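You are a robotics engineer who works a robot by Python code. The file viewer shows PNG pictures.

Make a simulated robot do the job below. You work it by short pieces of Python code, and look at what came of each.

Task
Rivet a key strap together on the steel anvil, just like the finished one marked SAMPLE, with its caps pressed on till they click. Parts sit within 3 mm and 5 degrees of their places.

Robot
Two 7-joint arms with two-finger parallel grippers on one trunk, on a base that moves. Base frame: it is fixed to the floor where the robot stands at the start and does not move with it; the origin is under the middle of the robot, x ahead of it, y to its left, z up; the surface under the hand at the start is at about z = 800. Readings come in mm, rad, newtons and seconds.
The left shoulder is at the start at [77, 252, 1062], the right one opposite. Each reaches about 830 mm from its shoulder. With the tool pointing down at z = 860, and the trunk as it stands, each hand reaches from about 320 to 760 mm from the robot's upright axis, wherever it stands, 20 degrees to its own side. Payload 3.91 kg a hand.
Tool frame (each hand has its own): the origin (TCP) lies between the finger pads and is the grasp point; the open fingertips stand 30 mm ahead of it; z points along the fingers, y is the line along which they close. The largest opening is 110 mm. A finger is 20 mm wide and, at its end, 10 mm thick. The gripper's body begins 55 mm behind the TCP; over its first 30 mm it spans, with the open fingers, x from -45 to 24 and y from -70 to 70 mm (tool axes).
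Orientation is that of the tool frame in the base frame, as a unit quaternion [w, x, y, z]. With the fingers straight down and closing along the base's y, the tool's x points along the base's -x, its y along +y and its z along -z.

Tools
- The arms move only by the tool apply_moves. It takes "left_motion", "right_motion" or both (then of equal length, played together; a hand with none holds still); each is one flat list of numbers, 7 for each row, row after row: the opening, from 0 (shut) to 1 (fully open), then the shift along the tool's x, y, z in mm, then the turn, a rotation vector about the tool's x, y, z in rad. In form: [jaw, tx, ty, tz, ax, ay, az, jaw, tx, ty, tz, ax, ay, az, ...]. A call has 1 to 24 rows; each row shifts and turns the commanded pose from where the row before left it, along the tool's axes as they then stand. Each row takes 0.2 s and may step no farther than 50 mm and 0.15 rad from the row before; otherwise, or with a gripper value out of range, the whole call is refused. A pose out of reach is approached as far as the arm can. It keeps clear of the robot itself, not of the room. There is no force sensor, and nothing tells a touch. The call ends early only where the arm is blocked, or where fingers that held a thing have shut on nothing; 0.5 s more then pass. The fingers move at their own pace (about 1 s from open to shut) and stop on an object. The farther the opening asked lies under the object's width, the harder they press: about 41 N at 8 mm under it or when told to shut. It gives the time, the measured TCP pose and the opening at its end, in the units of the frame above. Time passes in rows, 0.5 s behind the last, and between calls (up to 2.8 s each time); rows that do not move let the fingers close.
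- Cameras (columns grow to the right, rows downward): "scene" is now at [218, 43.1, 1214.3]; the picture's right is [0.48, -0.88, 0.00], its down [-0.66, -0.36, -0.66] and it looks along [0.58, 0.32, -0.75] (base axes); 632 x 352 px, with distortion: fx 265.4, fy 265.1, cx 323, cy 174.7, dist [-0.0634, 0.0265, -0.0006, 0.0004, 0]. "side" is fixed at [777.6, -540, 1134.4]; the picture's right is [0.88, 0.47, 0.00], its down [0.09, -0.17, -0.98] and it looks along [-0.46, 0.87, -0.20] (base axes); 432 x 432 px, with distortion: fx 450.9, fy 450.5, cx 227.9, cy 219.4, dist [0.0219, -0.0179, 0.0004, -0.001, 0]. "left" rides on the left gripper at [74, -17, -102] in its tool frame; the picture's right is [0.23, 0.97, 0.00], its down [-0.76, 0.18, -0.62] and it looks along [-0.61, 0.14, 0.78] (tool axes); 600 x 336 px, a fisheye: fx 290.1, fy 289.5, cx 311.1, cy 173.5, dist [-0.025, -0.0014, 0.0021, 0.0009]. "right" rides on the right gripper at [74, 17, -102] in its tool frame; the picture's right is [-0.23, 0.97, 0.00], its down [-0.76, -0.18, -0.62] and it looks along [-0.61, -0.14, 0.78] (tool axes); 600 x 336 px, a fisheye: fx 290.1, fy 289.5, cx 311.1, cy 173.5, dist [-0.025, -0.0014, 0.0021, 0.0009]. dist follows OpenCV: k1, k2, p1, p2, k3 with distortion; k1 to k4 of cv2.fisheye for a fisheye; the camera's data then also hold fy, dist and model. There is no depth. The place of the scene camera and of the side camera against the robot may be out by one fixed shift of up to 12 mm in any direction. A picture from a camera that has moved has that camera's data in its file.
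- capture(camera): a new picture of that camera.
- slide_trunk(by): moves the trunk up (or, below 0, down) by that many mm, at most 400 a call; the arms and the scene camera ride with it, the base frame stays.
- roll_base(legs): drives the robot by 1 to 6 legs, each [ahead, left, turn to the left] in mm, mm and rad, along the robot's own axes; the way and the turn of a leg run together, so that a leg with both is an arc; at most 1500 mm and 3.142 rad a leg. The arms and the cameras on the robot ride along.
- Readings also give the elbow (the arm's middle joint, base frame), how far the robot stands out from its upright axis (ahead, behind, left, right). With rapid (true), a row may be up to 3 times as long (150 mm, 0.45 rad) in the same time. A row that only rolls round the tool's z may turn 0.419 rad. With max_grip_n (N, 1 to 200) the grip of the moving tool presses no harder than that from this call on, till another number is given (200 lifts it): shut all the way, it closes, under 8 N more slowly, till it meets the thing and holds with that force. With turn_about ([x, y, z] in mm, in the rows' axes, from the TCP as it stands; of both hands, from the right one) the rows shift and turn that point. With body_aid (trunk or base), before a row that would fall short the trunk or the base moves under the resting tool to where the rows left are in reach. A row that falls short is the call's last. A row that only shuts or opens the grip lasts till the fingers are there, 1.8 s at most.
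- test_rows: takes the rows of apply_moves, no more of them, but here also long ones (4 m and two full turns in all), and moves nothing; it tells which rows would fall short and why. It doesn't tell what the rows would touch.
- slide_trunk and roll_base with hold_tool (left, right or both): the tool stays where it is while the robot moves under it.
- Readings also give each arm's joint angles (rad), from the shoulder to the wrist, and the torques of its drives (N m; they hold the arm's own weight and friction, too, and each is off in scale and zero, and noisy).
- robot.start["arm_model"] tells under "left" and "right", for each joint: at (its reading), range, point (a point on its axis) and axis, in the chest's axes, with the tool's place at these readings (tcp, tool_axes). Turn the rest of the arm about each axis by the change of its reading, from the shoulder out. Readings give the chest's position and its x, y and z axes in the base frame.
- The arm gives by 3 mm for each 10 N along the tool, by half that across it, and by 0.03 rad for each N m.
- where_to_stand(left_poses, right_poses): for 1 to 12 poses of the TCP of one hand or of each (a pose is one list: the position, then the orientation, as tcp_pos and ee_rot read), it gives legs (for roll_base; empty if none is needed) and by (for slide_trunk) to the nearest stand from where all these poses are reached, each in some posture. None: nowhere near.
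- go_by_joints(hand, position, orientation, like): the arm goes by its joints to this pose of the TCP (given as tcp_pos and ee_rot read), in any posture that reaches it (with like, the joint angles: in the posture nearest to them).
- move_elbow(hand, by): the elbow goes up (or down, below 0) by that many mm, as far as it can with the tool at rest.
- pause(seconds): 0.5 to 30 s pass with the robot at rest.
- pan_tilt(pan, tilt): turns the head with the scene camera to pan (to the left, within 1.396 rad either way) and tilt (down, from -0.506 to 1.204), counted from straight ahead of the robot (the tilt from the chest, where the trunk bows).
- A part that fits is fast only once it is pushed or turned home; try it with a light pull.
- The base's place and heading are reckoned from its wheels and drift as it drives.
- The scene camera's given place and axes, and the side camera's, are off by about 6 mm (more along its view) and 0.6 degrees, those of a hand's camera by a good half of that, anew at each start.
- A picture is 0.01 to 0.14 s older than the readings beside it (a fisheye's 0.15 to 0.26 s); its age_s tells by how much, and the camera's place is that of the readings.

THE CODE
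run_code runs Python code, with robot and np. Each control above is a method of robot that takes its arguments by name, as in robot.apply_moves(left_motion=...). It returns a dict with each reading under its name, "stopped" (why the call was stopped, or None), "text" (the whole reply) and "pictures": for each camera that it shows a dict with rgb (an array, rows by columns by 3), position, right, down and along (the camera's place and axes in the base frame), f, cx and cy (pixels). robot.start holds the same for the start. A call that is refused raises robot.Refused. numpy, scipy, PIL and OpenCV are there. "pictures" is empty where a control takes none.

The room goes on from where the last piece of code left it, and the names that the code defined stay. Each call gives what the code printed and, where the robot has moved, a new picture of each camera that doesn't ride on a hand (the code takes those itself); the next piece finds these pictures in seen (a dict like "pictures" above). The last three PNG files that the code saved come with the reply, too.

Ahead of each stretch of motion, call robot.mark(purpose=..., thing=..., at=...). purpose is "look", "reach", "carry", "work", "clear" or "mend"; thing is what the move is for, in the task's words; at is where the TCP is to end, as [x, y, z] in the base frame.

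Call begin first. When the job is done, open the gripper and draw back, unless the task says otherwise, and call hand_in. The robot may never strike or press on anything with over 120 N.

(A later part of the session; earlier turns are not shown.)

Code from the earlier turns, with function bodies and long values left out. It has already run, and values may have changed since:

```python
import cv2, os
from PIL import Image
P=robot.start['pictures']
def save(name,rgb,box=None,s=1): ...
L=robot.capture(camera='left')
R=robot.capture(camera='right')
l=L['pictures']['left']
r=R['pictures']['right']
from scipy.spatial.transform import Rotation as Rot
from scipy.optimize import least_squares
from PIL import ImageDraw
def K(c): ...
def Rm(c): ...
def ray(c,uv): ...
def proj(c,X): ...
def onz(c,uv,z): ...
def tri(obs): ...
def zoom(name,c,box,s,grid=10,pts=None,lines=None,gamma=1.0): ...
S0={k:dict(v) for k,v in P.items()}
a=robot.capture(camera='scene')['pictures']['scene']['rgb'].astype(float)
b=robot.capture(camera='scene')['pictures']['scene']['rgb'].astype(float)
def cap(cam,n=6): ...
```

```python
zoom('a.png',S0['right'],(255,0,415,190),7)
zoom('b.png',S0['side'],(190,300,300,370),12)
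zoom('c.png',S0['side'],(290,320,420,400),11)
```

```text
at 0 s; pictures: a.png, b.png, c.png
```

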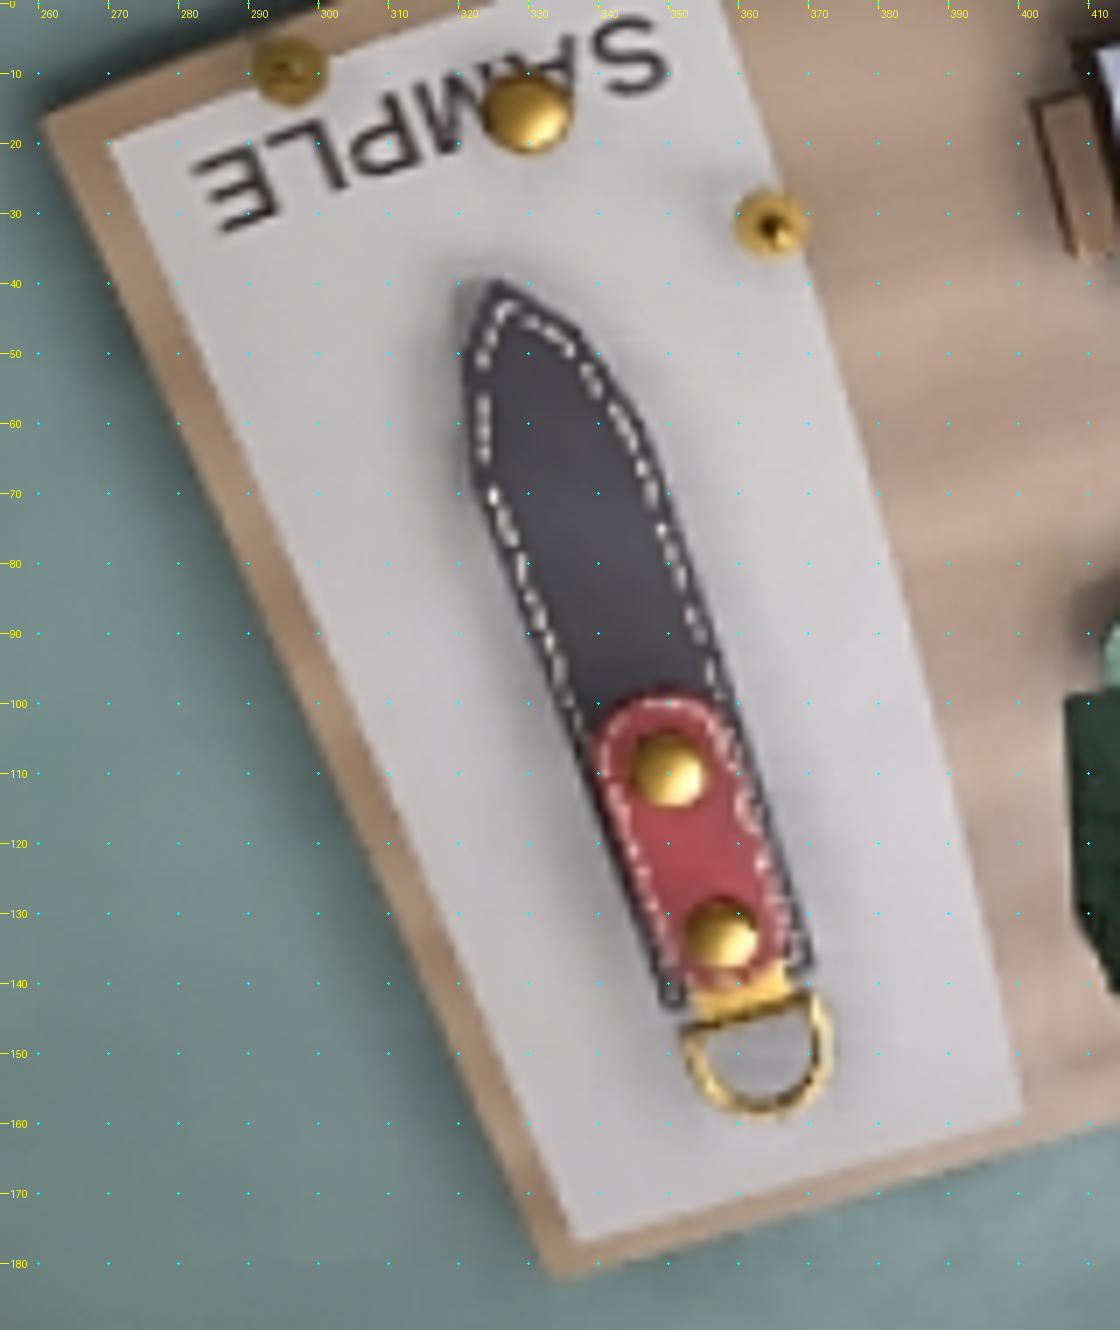

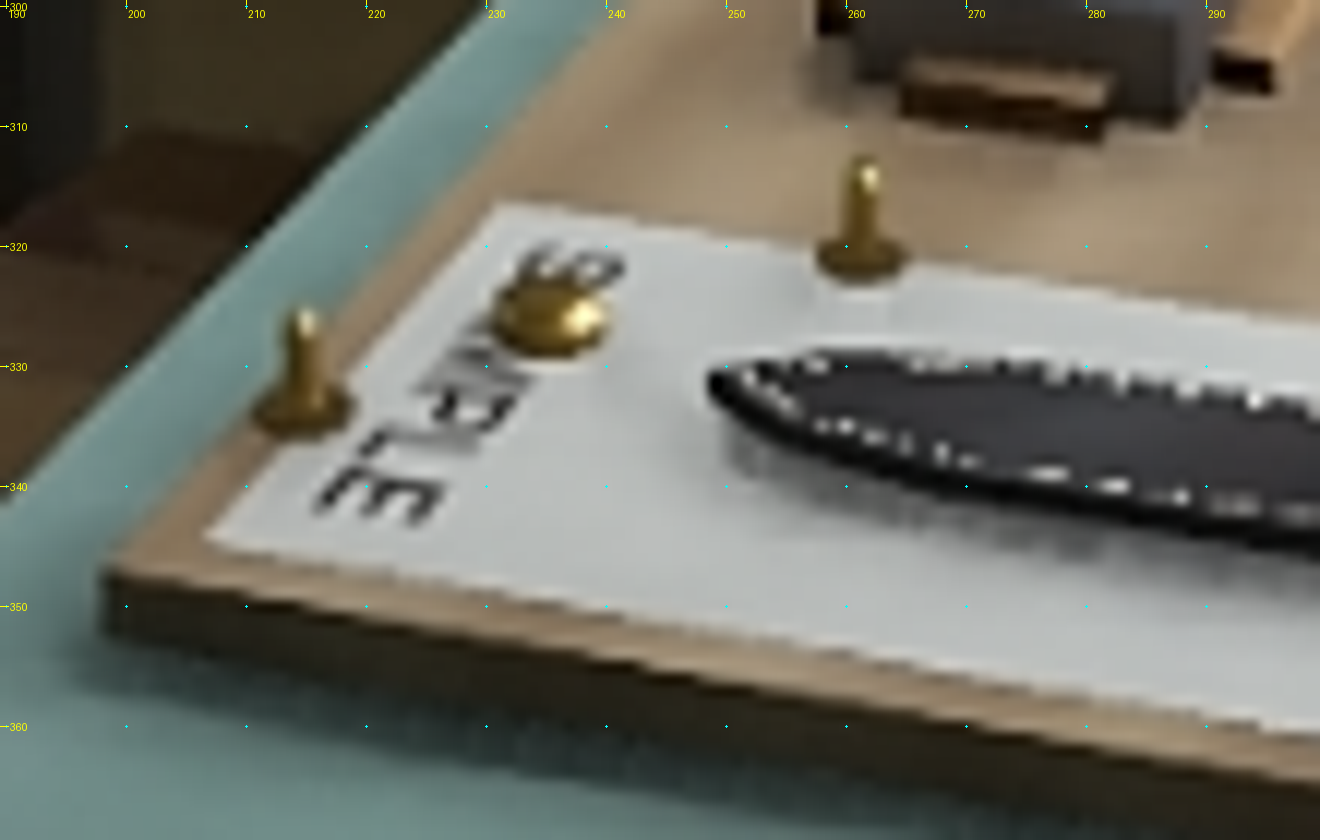

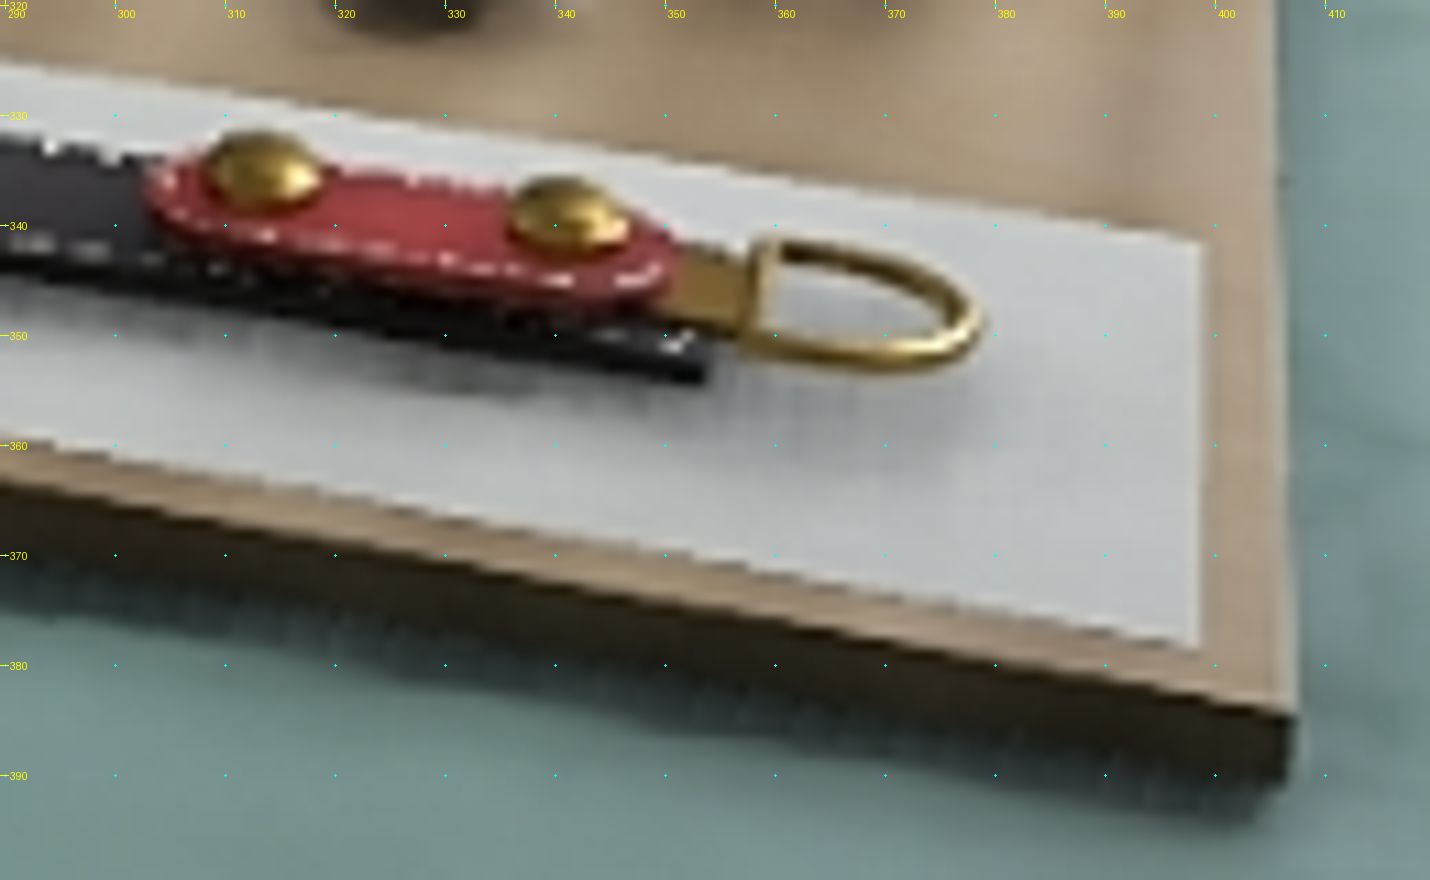

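```python
O0={'scene':dict(redL=(257.5,106.2),redR=(271.3,109.4),sEnd=(259.4,130.7),sIn=(250.3,141.2),sTip=(225.1,172.6),bNL=(182.5,179.8),aFL=(255.1,157.1),aNL=(242.2,173.8),cap1=(296.4,161.9),brL=(312.5,133.9),brR=(329.9,136.1),gL=(331.5,151.9),gR=(349.6,156.5),aFR=(333.4,179.3),aNR=(324.8,199.1),pFL=(383.1,134.3),pFR=(431.5,145.3),pNL=(350.1,230.2),pNR=(415.4,251.2),bFR=(435.8,143.9),bNR=(420.7,258.4),postA=(361.3,205.4),postB=(394.3,243.7),cap2=(375.9,226.4),scF=(402.9,157.3),scN=(399.4,171.4)),
'side':dict(redL=(396.1,274.6),redR=(395.6,279.9),sEnd=(352.3,276.8),brL=(360.8,295.8),brR=(362.3,303.8),gL=(332.9,303.8),gR=(329.8,312.2),cap1=(312.9,293.5),aNL=(282.5,270.7),aNR=(260.7,297.5),aFR=(287.6,300.9),bNL=(275.9,261.5),postA=(261.3,321.1),tipA=(261.4,312.5),postB=(214.8,333.7),tipB=(214.8,325.2),cap2=(235.3,325.8),pNL=(231.1,316.3),pNR=(206.5,344.6),bNR=(198,346.8),pFL=(399,341.6),pFR=(398.5,378.6),bFR=(407.3,384.3),scN=(313.4,335),scF=(341.1,339)),
'left':dict(bNR=(38.6,60.4),pNR=(42.3,65),pNL=(82.5,58.1),postB=(52.6,62.9),postA=(85.8,90.3),tipA=(81.1,94),tipB=(48.1,65.8),cap2=(68.1,73),aNR=(107.5,81),aFR=(113.6,111),gR=(121.3,149.5),brL=(176.9,173.4),scN=(76.3,143.3),scF=(82.9,161.5),bNL=(313.1,45.9),sIn=(249.9,142.6),sEnd=(250.4,164.6),sTip=(251.2,75.9),redR=(260.6,205.6),redL=(283.5,207.4),aNL=(213.9,77.9),aFL=(215.6,113.4)),
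'right':dict(aNR=(411.3,6.9),aFR=(420.5,43.6),aFL=(522.5,23.9),cap1=(477,47.3),sIn=(539.4,49.6),sEnd=(539.6,72.1),gR=(422.3,93.8),gL=(447.6,87.3),brR=(462.8,112.1),brL=(484,102.8),redR=(543,114.6),redL=(557.5,110.5),bNR=(260.2,16.9),bFR=(333.8,182.6),pNR=(269.9,19.9),pFR=(336.9,177.1),pFL=(400.8,158.4),postB=(295.9,9.6),postA=(364.6,31.5),cap2=(329.8,15.6),scN=(349.9,109.5),scF=(357.5,132.9))}
def adj(c,d):
    # d: shift (camera axes, mm), rotation (camera axes, rad)
    c=dict(c); M=Rm(c); c['position']=np.array(c['position'])+M@np.array(d[:3]); M=M@Rot.from_rotvec(d[3:]).as_matrix()
    c['right'],c['down'],c['along']=M.T; return c
cams=list(O0); names=sorted({n for o in O0.values() for n in o})
X0={n:tri([(S0[k],np.array(O0[k][n])) for k in cams if n in O0[k]])[0] for n in names}
sig={'scene':(7,.008),'side':(7,.008),'left':(2,.004),'right':(2,.004)}
def res(p):
    r=[]; X=p[24:].reshape(-1,3)
    for i,k in enumerate(cams):
        d=p[6*i:6*i+6]; c=adj(S0[k],d)
        idx=[names.index(n) for n in O0[k]]
        r.append(((proj(c,X[idx])-np.array(list(O0[k].values())))/0.35).ravel())
        r.append(d[:3]/sig[k][0]); r.append(d[3:]/sig[k][1])
    for grp in (['bNL','bNR','bFR'],['pFL','pFR','pNL','pNR'],['aFL','aFR','aNL','aNR']):
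        z=X[[names.index(n) for n in grp],2]; r.append((z-z.mean())/0.2)
    return np.concatenate(r)
p0=np.r_[np.zeros(24),np.concatenate([X0[n] for n in names])]
s=least_squares(res,p0,x_scale='jac',loss='soft_l1')
np.set_printoptions(precision=3,suppress=True,linewidth=150)
D0={k:s.x[6*i:6*i+6] for i,k in enumerate(cams)}; print(D0, np.sqrt(np.mean(s.fun**2)))
W={n:x for n,x in zip(names,s.x[24:].reshape(-1,3))}
for n in names: print(n,W[n].round(1),X0[n].round(1))
for a,b in [('sIn','sEnd'),('redL','redR'),('brL','brR'),('gL','gR'),('scN','scF'),('aNL','aNR'),('aFL','aNL')]:
    d=W[a]-W[b]; print(a,b,np.linalg.norm(d).round(2),np.degrees(np.arctan2(d[1],d[0])).round(1))
```

```text
{'scene': array([ 0.593,  1.889, -0.73 , -0.002,  0.008,  0.011]), 'side': array([-4.082,  6.011, -0.289,  0.001,  0.006,  0.003]), 'left': array([-0.278, -0.225,  0.922, -0.001,  0.009, -0.001]), 'right': array([ 0.507,  0.625, -1.266, -0.002,  0.002, -0.001])} 0.4807258447740992
aFL [494.3 347.1 828.8] [491.5 345.5 832.9]
aFR [516.  177.8 828.8] [513.4 177.8 834.3]
aNL [444.1 340.5 828.7] [441.2 340.2 834.5]
aNR [466.6 171.3 828.7] [464.7 171.1 834. ]
bFR [733.   24.2 810.8] [731.1  28.2 814.8]
bNL [384.8 453.4 810.8] [381.9 451.1 816.8]
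bNR [445.5 -13.5 810.8] [443.9 -11.4 816.9]
brL [621.2 282.8 821.5] [617.6 282.  826.8]
brR [632.4 244.3 821.6] [629.8 245.7 825.7]
cap1 [533.  271.9 814.4] [530.8 272.4 818.8]
cap2 [465.2  70.9 814.2] [463.4  72.  820.1]
gL [586.8 217.1 822.8] [584.4 218.3 827.1]
gR [591.9 177.4 822.7] [588.7 177.7 828.4]
pFL [707.6 141.5 811.5] [705.3 144.6 815.2]
pFR [721.6  31.7 811.5] [719.6  35.6 815.9]
pNL [439.2 107.3 811.5] [437.  109.2 817.7]
pNR [453.3  -2.6 811.5] [451.7  -0.6 817.5]
postA [494.3 109.8 813.4] [492.1 110.5 819.4]
postB [448.5  32.1 813.6] [446.8  33.6 819.7]
redL [659.4 469.1 814.8] [654.8 466.7 820. ]
redR [664.1 429.3 815. ] [659.6 427.1 820.2]
sEnd [579.2 403.  816. ] [575.6 401.  821.2]
sIn [539.2 397.8 816.2] [535.7 395.7 820.6]
sTip [439.3 385.8 814. ] [434.7 384.  822.4]
scF [635.4  76.6 827.3] [631.9  78.3 833.3]
scN [595.5  71.5 826.9] [592.3  73.2 832.9]
tipA [493.9 110.6 828. ] [491.9 110.3 833.5]
tipB [448.1  33.2 827. ] [446.   33.6 832.4]
sIn sEnd 40.24 -172.6
redL redR 40.11 96.7
brL brR 40.05 106.1
gL gR 40.02 97.4
scN scF 40.26 -172.7
aNL aNR 170.77 97.6
aFL aNL 50.68 7.5
at 0 s; pictures: none, as the robot has not moved
```

```python
C0={k:adj(S0[k],D0[k]) for k in cams}
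th=np.radians(7.45); U=np.array([np.cos(th),np.sin(th),0]); V=np.array([-np.sin(th),np.cos(th),0]); Z=np.array([0,0,1.])
AC=np.mean([W[n] for n in ['aFL','aFR','aNL','aNR']],axis=0); print(AC)
def b2w(u,v,z): return np.array([AC[0],AC[1],0])+u*U+v*V+z*Z
def w2b(X): d=np.array(X)-AC; return np.array([d@U,d@V,X[2]])
def ortho(c,z,ur,vr,s=6,grid=10,gamma=1):
    # picture: right = -v, up = +u
    us=np.arange(ur[1],ur[0],-1/s); vs=np.arange(vr[1],vr[0],-1/s)
    uu,vv=np.meshgrid(us,vs,indexing='ij')
    X=np.array([AC[0],AC[1],z])+uu[...,None]*U+vv[...,None]*V
    p=proj(c,X.reshape(-1,3)).reshape(uu.shape+(2,)).astype(np.float32)
    im=cv2.remap(np.asarray(c['rgb'],np.float32),p[...,0],p[...,1],cv2.INTER_CUBIC).clip(0,255)
    im=Image.fromarray((255*(im/255)**gamma).astype(np.uint8)); d=ImageDraw.Draw(im)
    if grid:
        for u in range(int(np.ceil(ur[0]/grid))*grid,int(ur[1])+1,grid):
            y=(ur[1]-u)*s; d.text((2,y-5),str(u),fill=(255,255,0))
            for v in range(int(np.ceil(vr[0]/grid))*grid,int(vr[1])+1,grid):
                x=(vr[1]-v)*s; d.point([(x,y),(x+1,y),(x-1,y),(x,y+1),(x,y-1)],fill=(0,255,255))
        for v in range(int(np.ceil(vr[0]/grid))*grid,int(vr[1])+1,grid): d.text(((vr[1]-v)*s-6,2),str(v),fill=(255,255,0))
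    return im
def cat(ims,name,vert=False):
    w=[i.width for i in ims]; h=[i.height for i in ims]
    o=Image.new('RGB',(max(w),sum(h)) if vert else (sum(w),max(h))); t=0
    for i in ims:
        o.paste(i,(0,t) if vert else (t,0)); t+=i.height if vert else i.width
    if name: o.save(name)
    return o
for n in names: print(n,w2b(W[n]).round(1))
cat([ortho(C0[k],828.8,(-30,30),(-90,90),7) for k in ['scene','left','right']],'a.png',True)
cat([ortho(C0[k],816,(-35,235),(85,205),5) for k in ['left','right']],'b.png')
cat([ortho(C0[k],821.5,(80,195),(-90,50),6) for k in ['scene','right']],'c.png')
```

```text
[480.269 259.195 828.746]
aFL [ 25.4  85.4 828.8]
aFR [ 24.9 -85.3 828.8]
aNL [-25.3  85.4 828.7]
aNR [-24.9 -85.4 828.7]
bFR [ 220.1 -265.8  810.8]
bNL [-69.4 205.  810.8]
bNR [ -69.9 -265.9  810.8]
brL [142.8   5.1 821.5]
brR [148.9 -34.5 821.6]
cap1 [ 54.    5.7 814.4]
cap2 [ -39.3 -184.8  814.2]
gL [100.1 -55.6 822.8]
gR [100.1 -95.6 822.7]
pFL [ 210.2 -146.2  811.5]
pFR [ 209.8 -256.9  811.5]
pNL [ -60.4 -145.3  811.5]
pNR [ -60.7 -256.1  811.5]
postA [  -5.4 -150.   813.4]
postB [ -61.  -221.   813.6]
redL [204.9 184.9 814.8]
redR [204.3 144.8 815. ]
sEnd [116.7 129.8 816. ]
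sIn [ 76.5 129.8 816.2]
sTip [-24.2 130.9 814. ]
scF [ 130.2 -201.1  827.3]
scN [  89.9 -201.   826.9]
tipA [  -5.8 -149.2  828. ]
tipB [ -61.2 -219.9  827. ]
at 0 s; pictures: a.png, b.png, c.png
```

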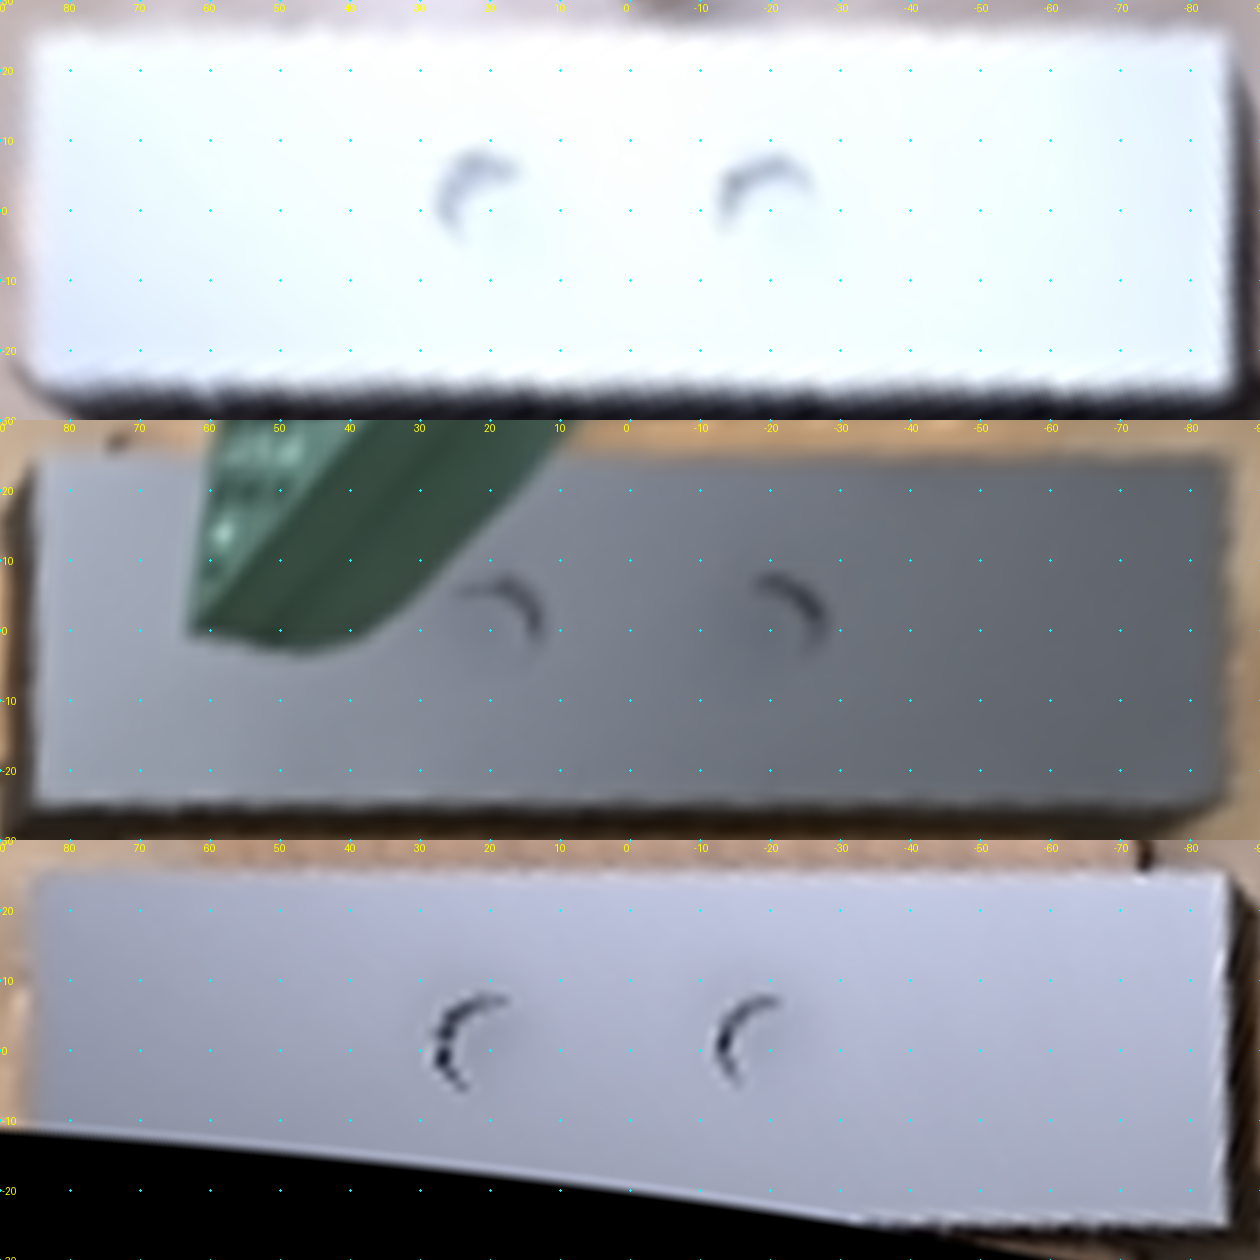

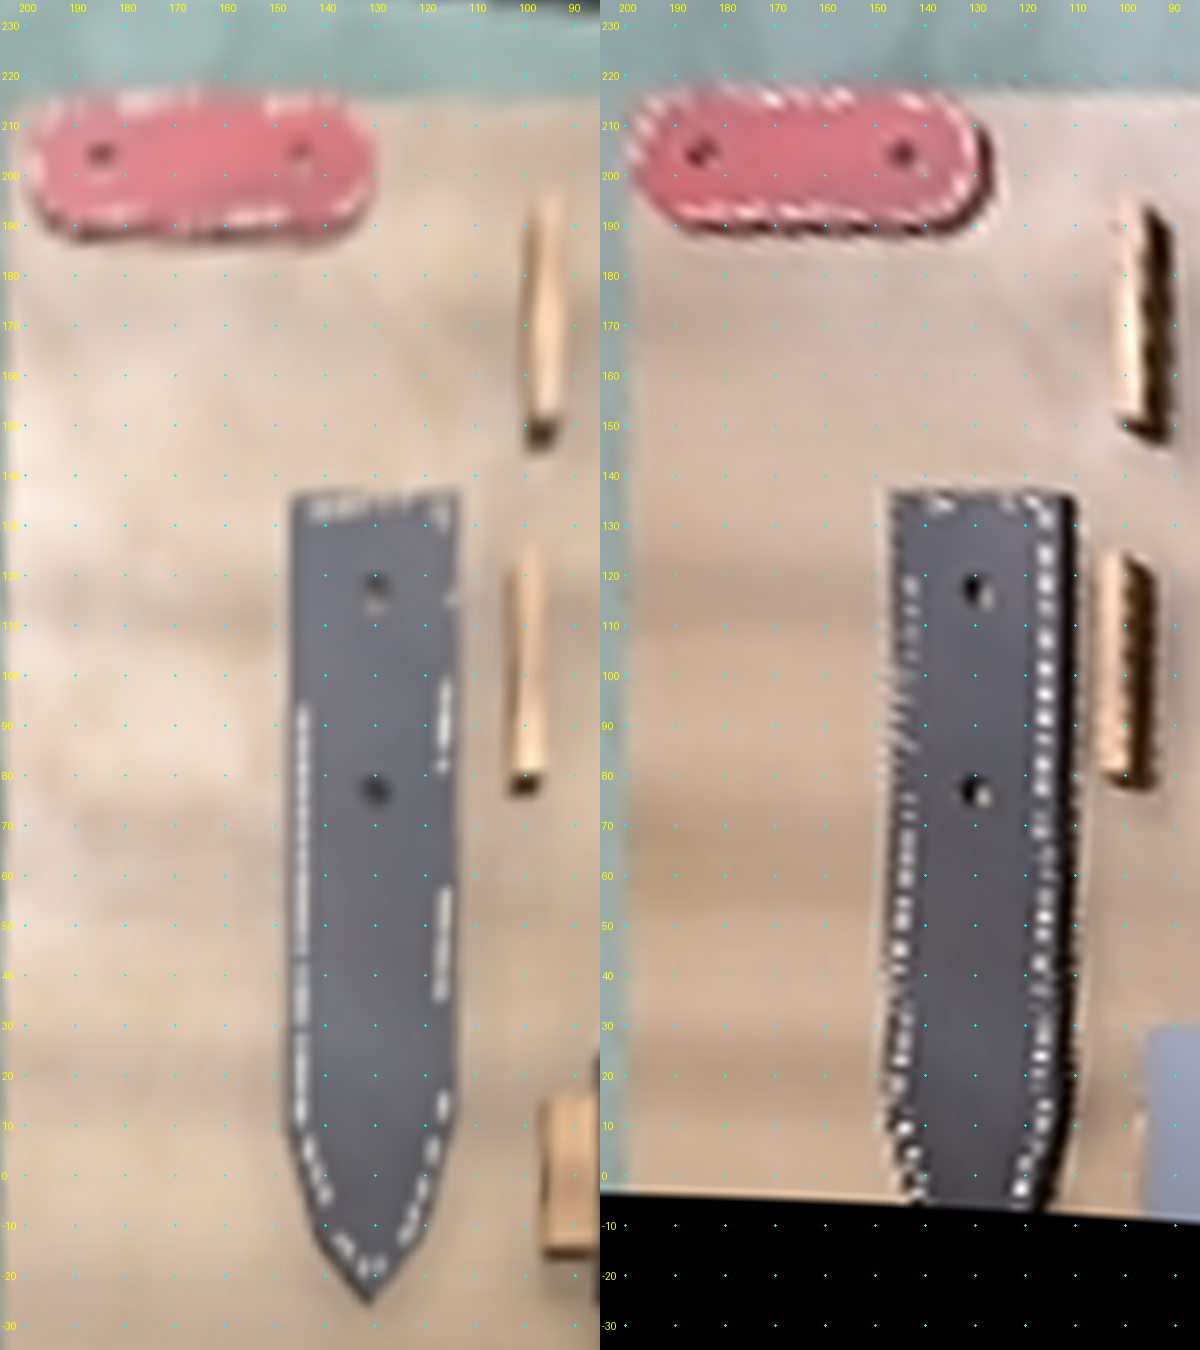

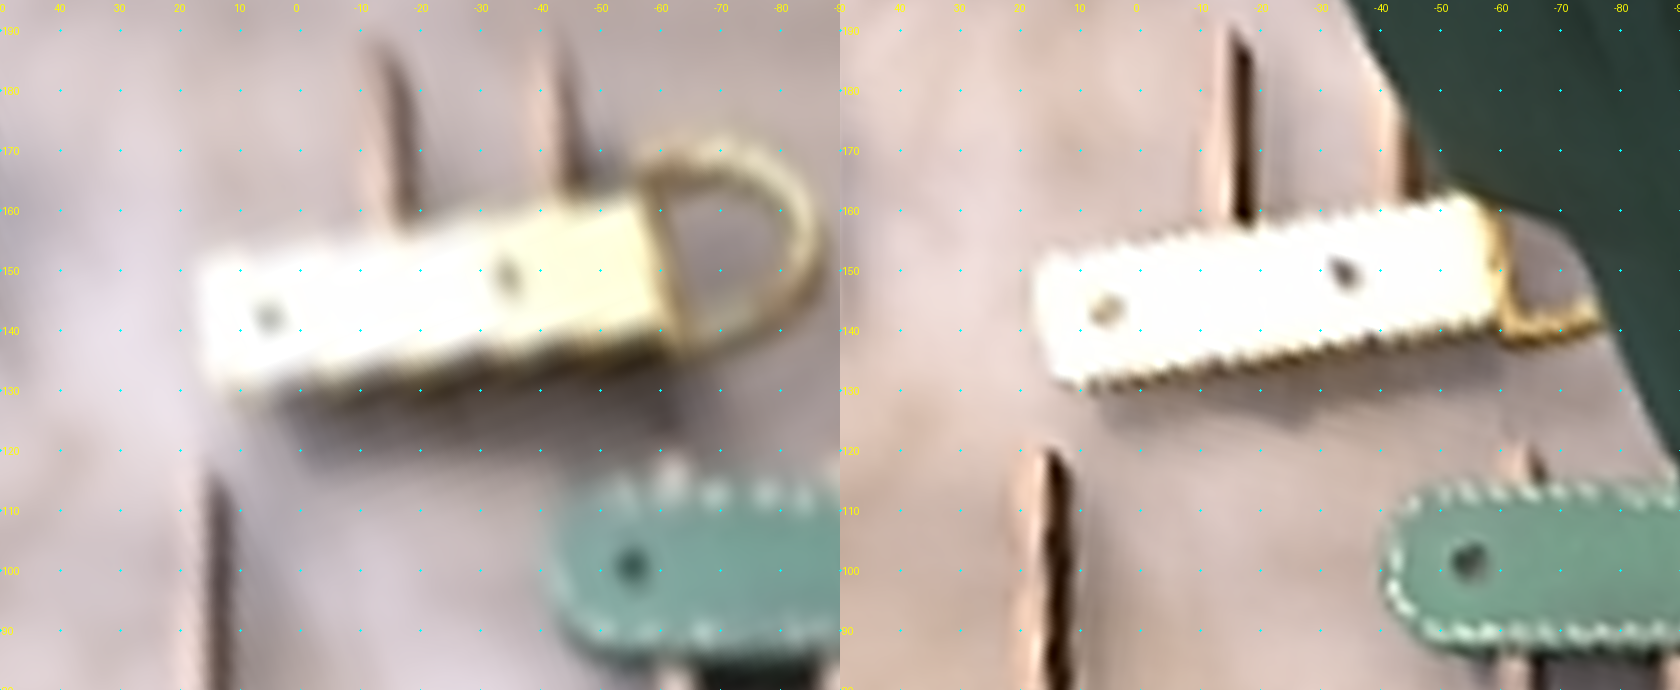

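```python
R0=np.diag([-1.,1,-1])
def Ry(deg): return Rot.from_euler('z',deg,degrees=True).as_matrix()@R0
def quat(M): q=Rot.from_matrix(M).as_quat(); return [float(q[3]),float(q[0]),float(q[1]),float(q[2])]
def q2R(q): return Rot.from_quat([q[1],q[2],q[3],q[0]]).as_matrix()
PS=7.45-90
poses=[(W['postA'][:2],850,PS),(W['postB'][:2],850,PS),(AC[:2],862,PS),(b2w(62,130,0)[:2],842,7.45),((W['brL'][:2]+W['brR'][:2])/2,848,-73.9),((W['redL'][:2]+W['redR'][:2])/2,842,-83.3),(W['cap1'][:2],842,7.45),(W['cap2'][:2],842,7.45)]
print(robot.where_to_stand(left_poses=[[float(p[0]),float(p[1]),z]+quat(Ry(a)) for p,z,a in poses])['text'])
CMD={'left':[np.array(robot.start['left_tcp_pos'],float),R0.copy()],'right':[np.array(robot.start['right_tcp_pos'],float),R0.copy()]}
def rows_from(hand,seq):
    p,M=CMD[hand]; out=[]
    for q,N,j in seq:
        out+= [float(j)]+list(map(float,M.T@(q-p)))+list(map(float,Rot.from_matrix(M.T@N).as_rotvec())); p,M=q,N
    return out
seq=[(np.array([p[0],p[1],z]),Ry(a),1) for p,z,a in poses]
print(robot.test_rows(left_motion=rows_from('left',seq),right_motion=rows_from('right',[(np.array([470,-180,1078.]),R0,1)]*len(seq)))['text'])
def toolpts(r,hand,pts): return np.array(r[hand+'_tcp_pos'])+np.array(pts,float)@q2R(r[hand+'_ee_rot']).T
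def fing_lines(c,p,M,w):
    out=[]
    for sg in (1,-1):
        a=[(10,sg*w/2,0),(10,sg*w/2,30),(-10,sg*w/2,30),(-10,sg*w/2,0)]; b=[(10,sg*w/2,30),(10,sg*(w/2+10),30),(10,sg*(w/2+10),10)]
        out+=[proj(c,p+np.array(a)@M.T),proj(c,p+np.array(b)@M.T)]
    return out
ln=fing_lines(S0['left'],np.array(robot.start['left_tcp_pos']),q2R(robot.start['left_ee_rot']),110)
cat([zoom(None,S0['left'],(120,80,220,200),7,lines=ln,gamma=.7),zoom(None,S0['left'],(380,125,480,245),7,lines=ln,gamma=.7)],'a.png')
ln=fing_lines(C0['side'],np.array(robot.start['left_tcp_pos']),q2R(robot.start['left_ee_rot']),110)+fing_lines(C0['side'],np.array(robot.start['right_tcp_pos']),q2R(robot.start['right_ee_rot']),110)
zoom('b.png',S0['side'],(195,100,305,205),10,lines=ln)
ln=fing_lines(C0['scene'],np.array(robot.start['left_tcp_pos']),q2R(robot.start['left_ee_rot']),110)+fing_lines(C0['scene'],np.array(robot.start['right_tcp_pos']),q2R(robot.start['right_ee_rot']),110)
cat([zoom(None,S0['scene'],(50,10,170,140),6,lines=ln),zoom(None,S0['scene'],(375,10,545,140),6,lines=ln)],'c.png')
```

```text
legs: [[75.0, 75.0, 0.0]]
by: 0.0
left hand would fall short: row 1, 2, 3, 8 (row 1: joint 2 at its end (1 is at the shoulder); short by 18.0 mm and 0.07 rad; the last pose is in reach with the trunk moved by 50.0 mm; with body_aid the robot looks for a place from which the rows are in reach)
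at 0 s; pictures: scene, side, a.png, b.png, c.png
```

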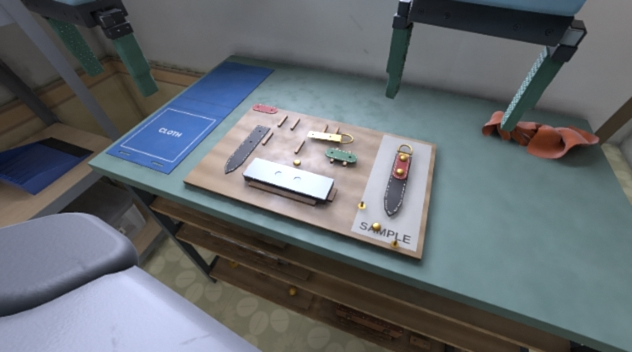

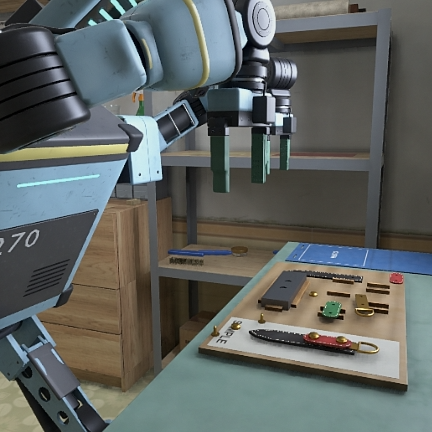

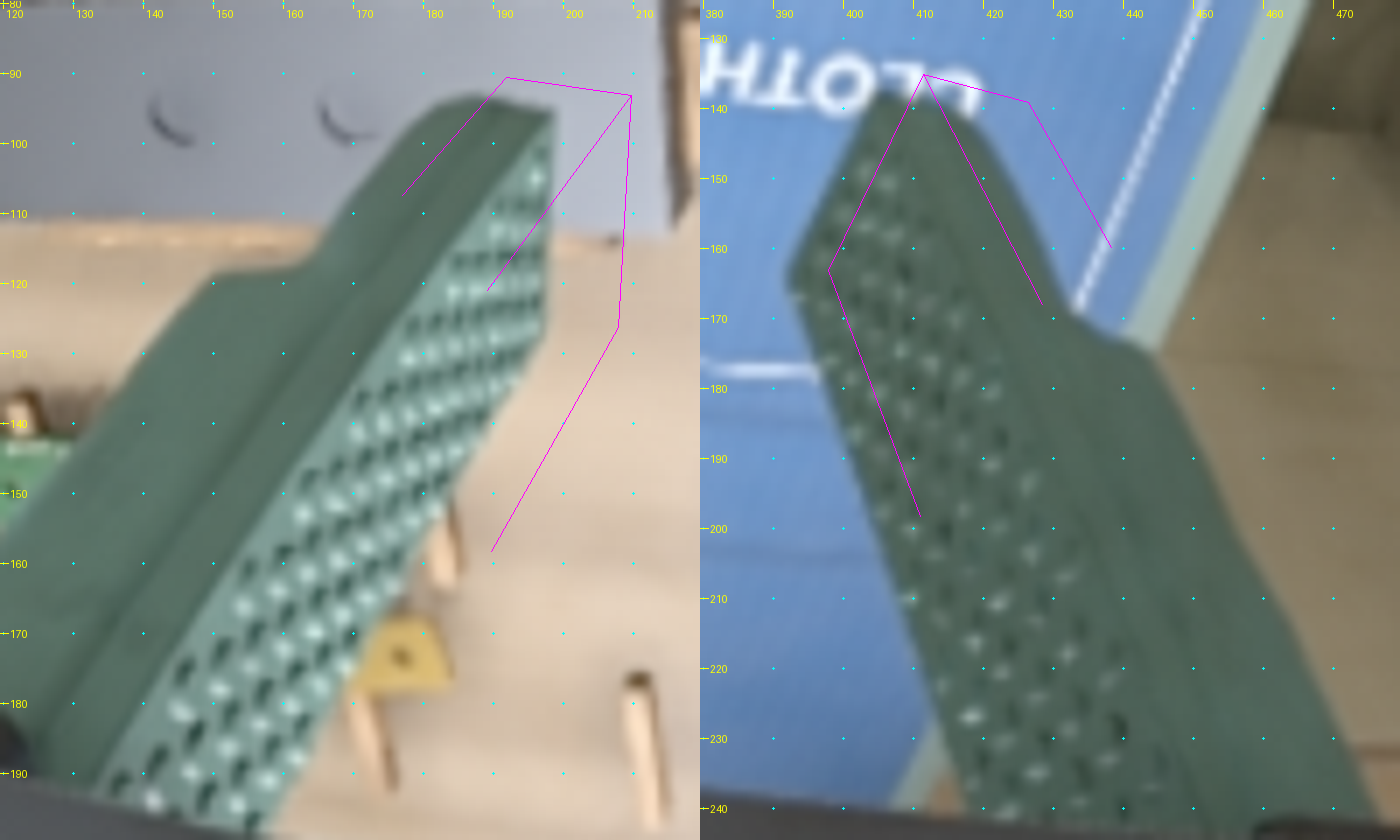

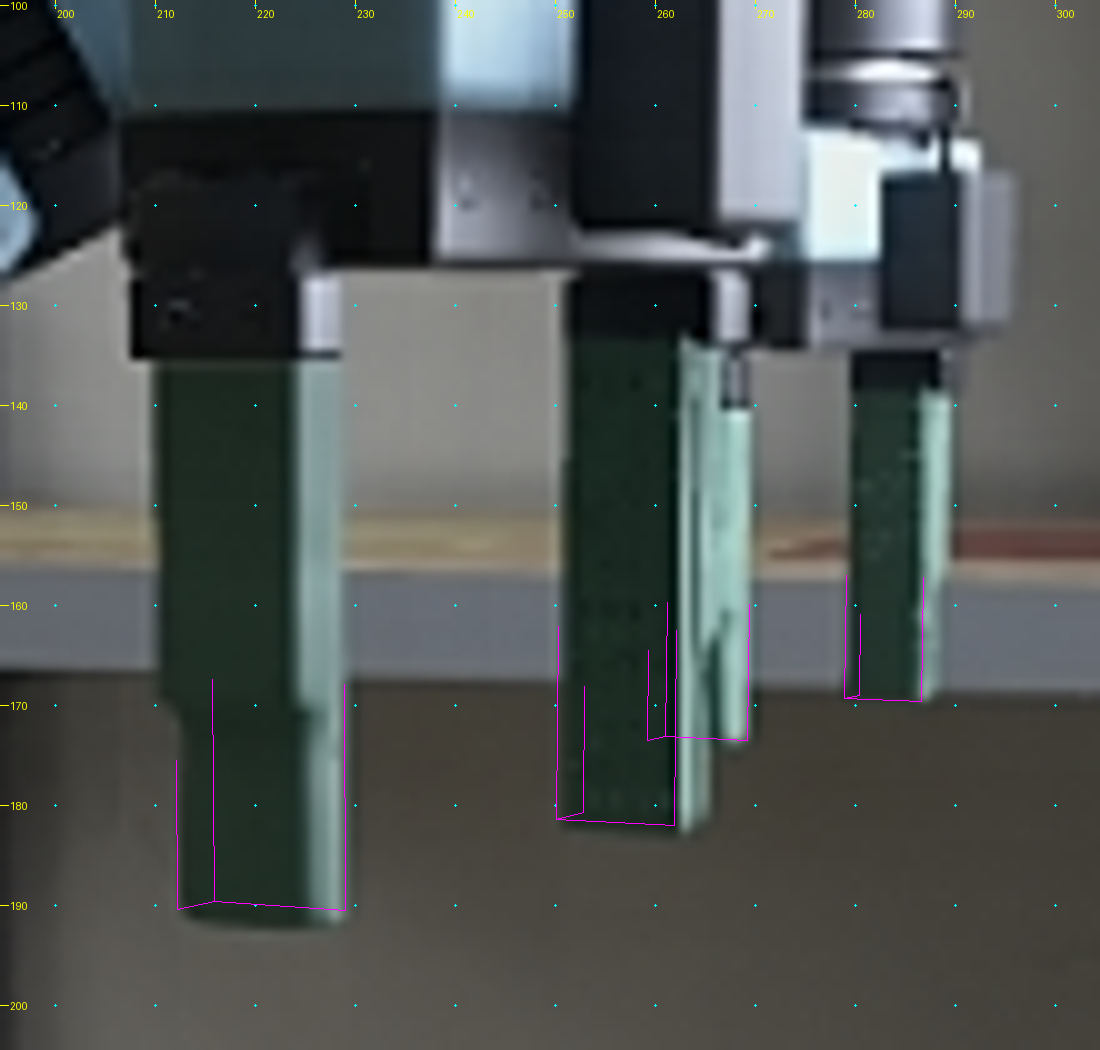

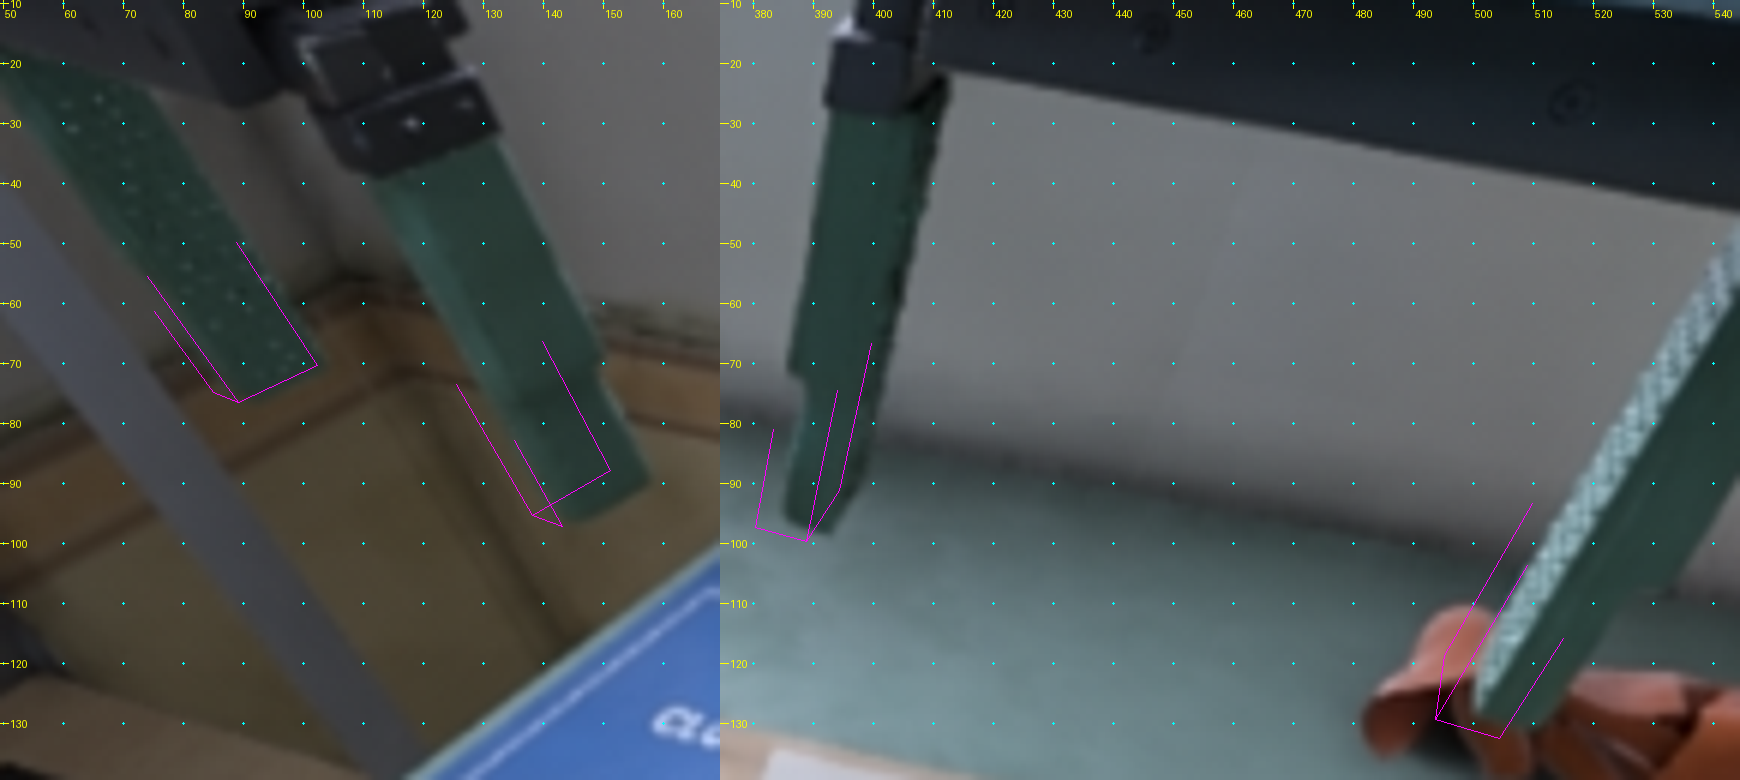

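```python
AM=robot.start['arm_model']
CH=(np.array(robot.start['chest position']),np.array(robot.start['chest axes']).T)
def fk(hand,q,ch=None):
    ch=ch or CH; m=AM[hand]; Rr=np.eye(3); t=np.zeros(3); pts=[]; axs=[]
    for i in range(7):
        a=np.array(m['axis'][i]); a/=np.linalg.norm(a); p=np.array(m['point'][i])
        pts.append(ch[0]+ch[1]@(Rr@p+t)); axs.append(ch[1]@Rr@a)
        Ri=Rot.from_rotvec(a*(q[i]-m['at'][i])).as_matrix()
        t=t+Rr@(p-Ri@p); Rr=Rr@Ri
    return ch[0]+ch[1]@(Rr@np.array(m['tcp'])+t), ch[1]@Rr@np.array(m['tool_axes']).T, np.array(pts), np.array(axs)
print(fk('left',robot.start['left_joint angles'])[:2])
def ik(hand,p,M,q0,ez=None):
    lo,hi=np.array(AM[hand]['range']).T
    def f(q):
        P_,M_,pts,_=fk(hand,q)
        return np.r_[P_-p,300*Rot.from_matrix(M.T@M_).as_rotvec(),0.5*(q-q0),0 if ez is None else 0.03*(pts[3,2]-ez)]
    s=least_squares(f,np.clip(q0,lo+.06,hi-.06),bounds=(lo+.05,hi-.05)); return s.x,np.linalg.norm(s.fun[:6])
for ez in (1130,1060):
    q=np.array([2.42,0.6,-1.3,1.6,-1.35,1.89,0])
    for p,z,a in [((450,250),960,-60)]+poses:
        q,e=ik('left',np.array([p[0],p[1],z]),Ry(a),q,ez); print(np.round(p),a,q.round(2),round(e,2),fk('left',q)[2][3].round())
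    q=np.array([2.42,0.6,-1.3,1.6,1.8,-1.89,0])
    for p,z,a in [((450,250),960,-60)]+poses:
        q,e=ik('left',np.array([p[0],p[1],z]),Ry(a),q,ez); print('  ',np.round(p),a,q.round(2),round(e,2),fk('left',q)[2][3].round())
```

```text
(array([ 379.721,  446.656, 1060.652]), array([[-1.   , -0.001, -0.001],
       [-0.001,  1.   , -0.002],
       [ 0.001, -0.002, -1.   ]]))
[450 250] -60 [ 1.96  0.88 -1.06  2.1  -1.49  1.96 -2.95] 18.18 [ 309.  493. 1035.]
[494. 110.] -82.55 [ 2.43  0.45 -2.01  2.01 -1.57  1.2  -2.95] 62.21 [ 380.  374. 1141.]
[448.  32.] -82.55 [ 2.23  0.33 -1.74  1.92 -1.57  1.42 -2.95] 21.42 [ 402.  332. 1087.]
[480. 259.] -82.55 [ 2.8   0.62 -2.52  2.26 -1.69  0.9  -2.95] 97.36 [ 314.  432. 1215.]
[525. 396.] 7.45 [ 2.6   1.01 -2.31  1.69 -1.36  1.22 -2.46] 0.0 [ 262.  523. 1131.]
[627. 264.] -73.9 [ 2.66  0.5  -2.52  1.84 -1.65  0.8  -2.95] 137.41 [ 351.  395. 1191.]
[662. 449.] -83.3 [ 2.52  0.79 -2.52  1.78 -2.14  0.79 -2.95] 230.51 [ 316.  477. 1132.]
[533. 272.] 7.45 [ 2.48  0.8  -2.13  1.75 -1.38  1.23 -2.15] 0.0 [ 320.  472. 1131.]
[465.  71.] 7.45 [ 2.39  0.39 -1.96  1.87 -1.42  1.23 -1.6 ] 0.0 [ 390.  354. 1130.]
   [450 250] -60 [ 2.47  0.96 -1.7   2.06  1.81 -1.62  0.04] 0.0 [ 282.  508. 1129.]
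   [494. 110.] -82.55 [ 2.39  0.48 -1.96  1.82  1.73 -1.26 -0.17] 0.0 [ 379.  382. 1129.]
   [448.  32.] -82.55 [ 2.38  0.3  -1.91  1.86  1.73 -1.26  0.06] 0.0 [ 398.  323. 1130.]
   [480. 259.] -82.55 [ 2.5   0.9  -2.06  1.98  1.7  -1.3  -0.43] 0.0 [ 297.  495. 1130.]
   [525. 396.] 7.45 [ 2.59  1.02 -2.29  1.69  1.78 -1.23  0.68] 0.0 [ 261.  524. 1130.]
   [627. 264.] -73.9 [ 2.42  0.55 -2.17  1.28  1.95 -1.23 -0.7 ] 0.0 [ 368.  405. 1129.]
   [662. 449.] -83.3 [ 2.4   0.56 -2.52  0.77  2.34 -1.24 -1.5 ] 0.02 [ 366.  415. 1113.]
   [533. 272.] 7.45 [ 2.48  0.79 -2.14  1.75  1.76 -1.22  0.99] 0.01 [ 320.  472. 1132.]
   [465.  71.] 7.45 [ 2.39  0.39 -1.96  1.87  1.72 -1.23  1.54] 0.0 [ 390.  354. 1130.]
[450 250] -60 [ 1.96  0.88 -1.06  2.1  -1.49  1.96 -2.95] 18.18 [ 309.  493. 1035.]
[494. 110.] -82.55 [ 2.43  0.45 -2.    2.01 -1.57  1.21 -2.95] 62.21 [ 380.  374. 1140.]
[448.  32.] -82.55 [ 2.22  0.33 -1.73  1.92 -1.57  1.42 -2.95] 21.42 [ 402.  332. 1085.]
[480. 259.] -82.55 [ 2.8   0.62 -2.52  2.26 -1.69  0.9  -2.95] 97.36 [ 314.  432. 1215.]
[525. 396.] 7.45 [ 2.17  1.11 -1.71  1.69 -1.57  1.47 -2.43] 0.0 [ 252.  538. 1064.]
[627. 264.] -73.9 [ 2.66  0.5  -2.52  1.84 -1.65  0.8  -2.95] 137.41 [ 351.  395. 1191.]
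[662. 449.] -83.3 [ 2.52  0.79 -2.52  1.78 -2.14  0.79 -2.95] 230.51 [ 316.  477. 1132.]
[533. 272.] 7.45 [ 2.15  0.87 -1.68  1.75 -1.58  1.47 -2.13] 0.0 [ 315.  488. 1062.]
[465.  71.] 7.45 [ 2.14  0.45 -1.66  1.87 -1.59  1.48 -1.58] 0.0 [ 392.  369. 1060.]
   [450 250] -60 [ 2.08  0.94 -1.22  2.06  1.69 -1.85  0.09] 0.0 [ 299.  504. 1061.]
   [494. 110.] -82.55 [ 2.13  0.53 -1.63  1.82  1.55 -1.51 -0.15] 0.0 [ 380.  396. 1059.]
   [448.  32.] -82.55 [ 2.14  0.34 -1.64  1.86  1.55 -1.51  0.08] 0.0 [ 402.  337. 1060.]
   [480. 259.] -82.55 [ 2.13  0.95 -1.6   1.98  1.56 -1.55 -0.41] 0.0 [ 296.  506. 1060.]
   [525. 396.] 7.45 [ 2.14  1.11 -1.67  1.69  1.56 -1.48  0.71] 0.0 [ 252.  538. 1060.]
   [627. 264.] -73.9 [ 2.14  0.63 -1.65  1.28  1.6  -1.5  -0.64] 0.0 [ 365.  425. 1060.]
   [662. 449.] -83.3 [ 2.14  0.69 -1.73  0.77  1.69 -1.47 -1.38] 0.0 [ 354.  441. 1059.]
   [533. 272.] 7.45 [ 2.14  0.87 -1.67  1.75  1.56 -1.48  1.01] 0.0 [ 315.  489. 1060.]
   [465.  71.] 7.45 [ 2.14  0.45 -1.66  1.87  1.55 -1.48  1.56] 0.0 [ 392.  369. 1060.]
at 0 s; pictures: none, as the robot has not moved
```

```python
qa=np.array(robot.start['left_joint angles'])
qb,e=ik('left',np.array([455,280,935.]),Ry(PS),np.array([2.2,.95,-1.5,2.06,1.7,-1.7,-.3]),1090); print(qb,e)
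for t in np.linspace(0,1,9):
    p,M,pts,_=fk('left',qa+(qb-qa)*t); print(p.round(),M[:,2].round(2),pts[3].round())
print(robot.test_rows(right_motion=rows_from('right',[(np.array([488,-180,1078.6]),R0,1)]))['text'])
print('table corner',onz(S0['right'],(80,108),800),'brown corner on floor',onz(S0['right'],(70,98),0), 'table left',onz(S0['left'],(488,61),800))
print(ik('right',np.array([488,-180,1078.6]),R0,np.array(robot.start['right_joint angles'])))
```

```text
[ 2.276  1.043 -1.54   2.055  1.706 -1.673 -0.42 ] 0.0002395571577870577
[ 380.  447. 1061.] [-0. -0. -1.] [ 100.  561. 1188.]
[ 373.  464. 1031.] [ 0.01 -0.08 -1.  ] [  85.  574. 1150.]
[375. 462. 999.] [ 0.01 -0.16 -0.99] [  86.  583. 1111.]
[385. 445. 970.] [ 0.01 -0.23 -0.97] [ 102.  585. 1077.]
[401. 415. 948.] [-0.01 -0.26 -0.96] [ 129.  582. 1052.]
[418. 377. 935.] [-0.03 -0.26 -0.96] [ 165.  574. 1039.]
[434. 338. 930.] [-0.04 -0.22 -0.97] [ 203.  562. 1041.]
[446. 304. 930.] [-0.03 -0.13 -0.99] [ 240.  545. 1059.]
[455. 280. 935.] [-0. -0. -1.] [ 270.  525. 1090.]
every row is in reach
table corner [ 465.203 -388.461  800.   ] brown corner on floor [  484.688 -1367.791     0.   ] table left [326.829 696.733 800.   ]
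(array([ 2.403,  0.639, -1.299,  1.716, -1.275,  1.957, -1.977]), np.float64(0.0008668106349886509))
at 0 s; pictures: scene, side
```

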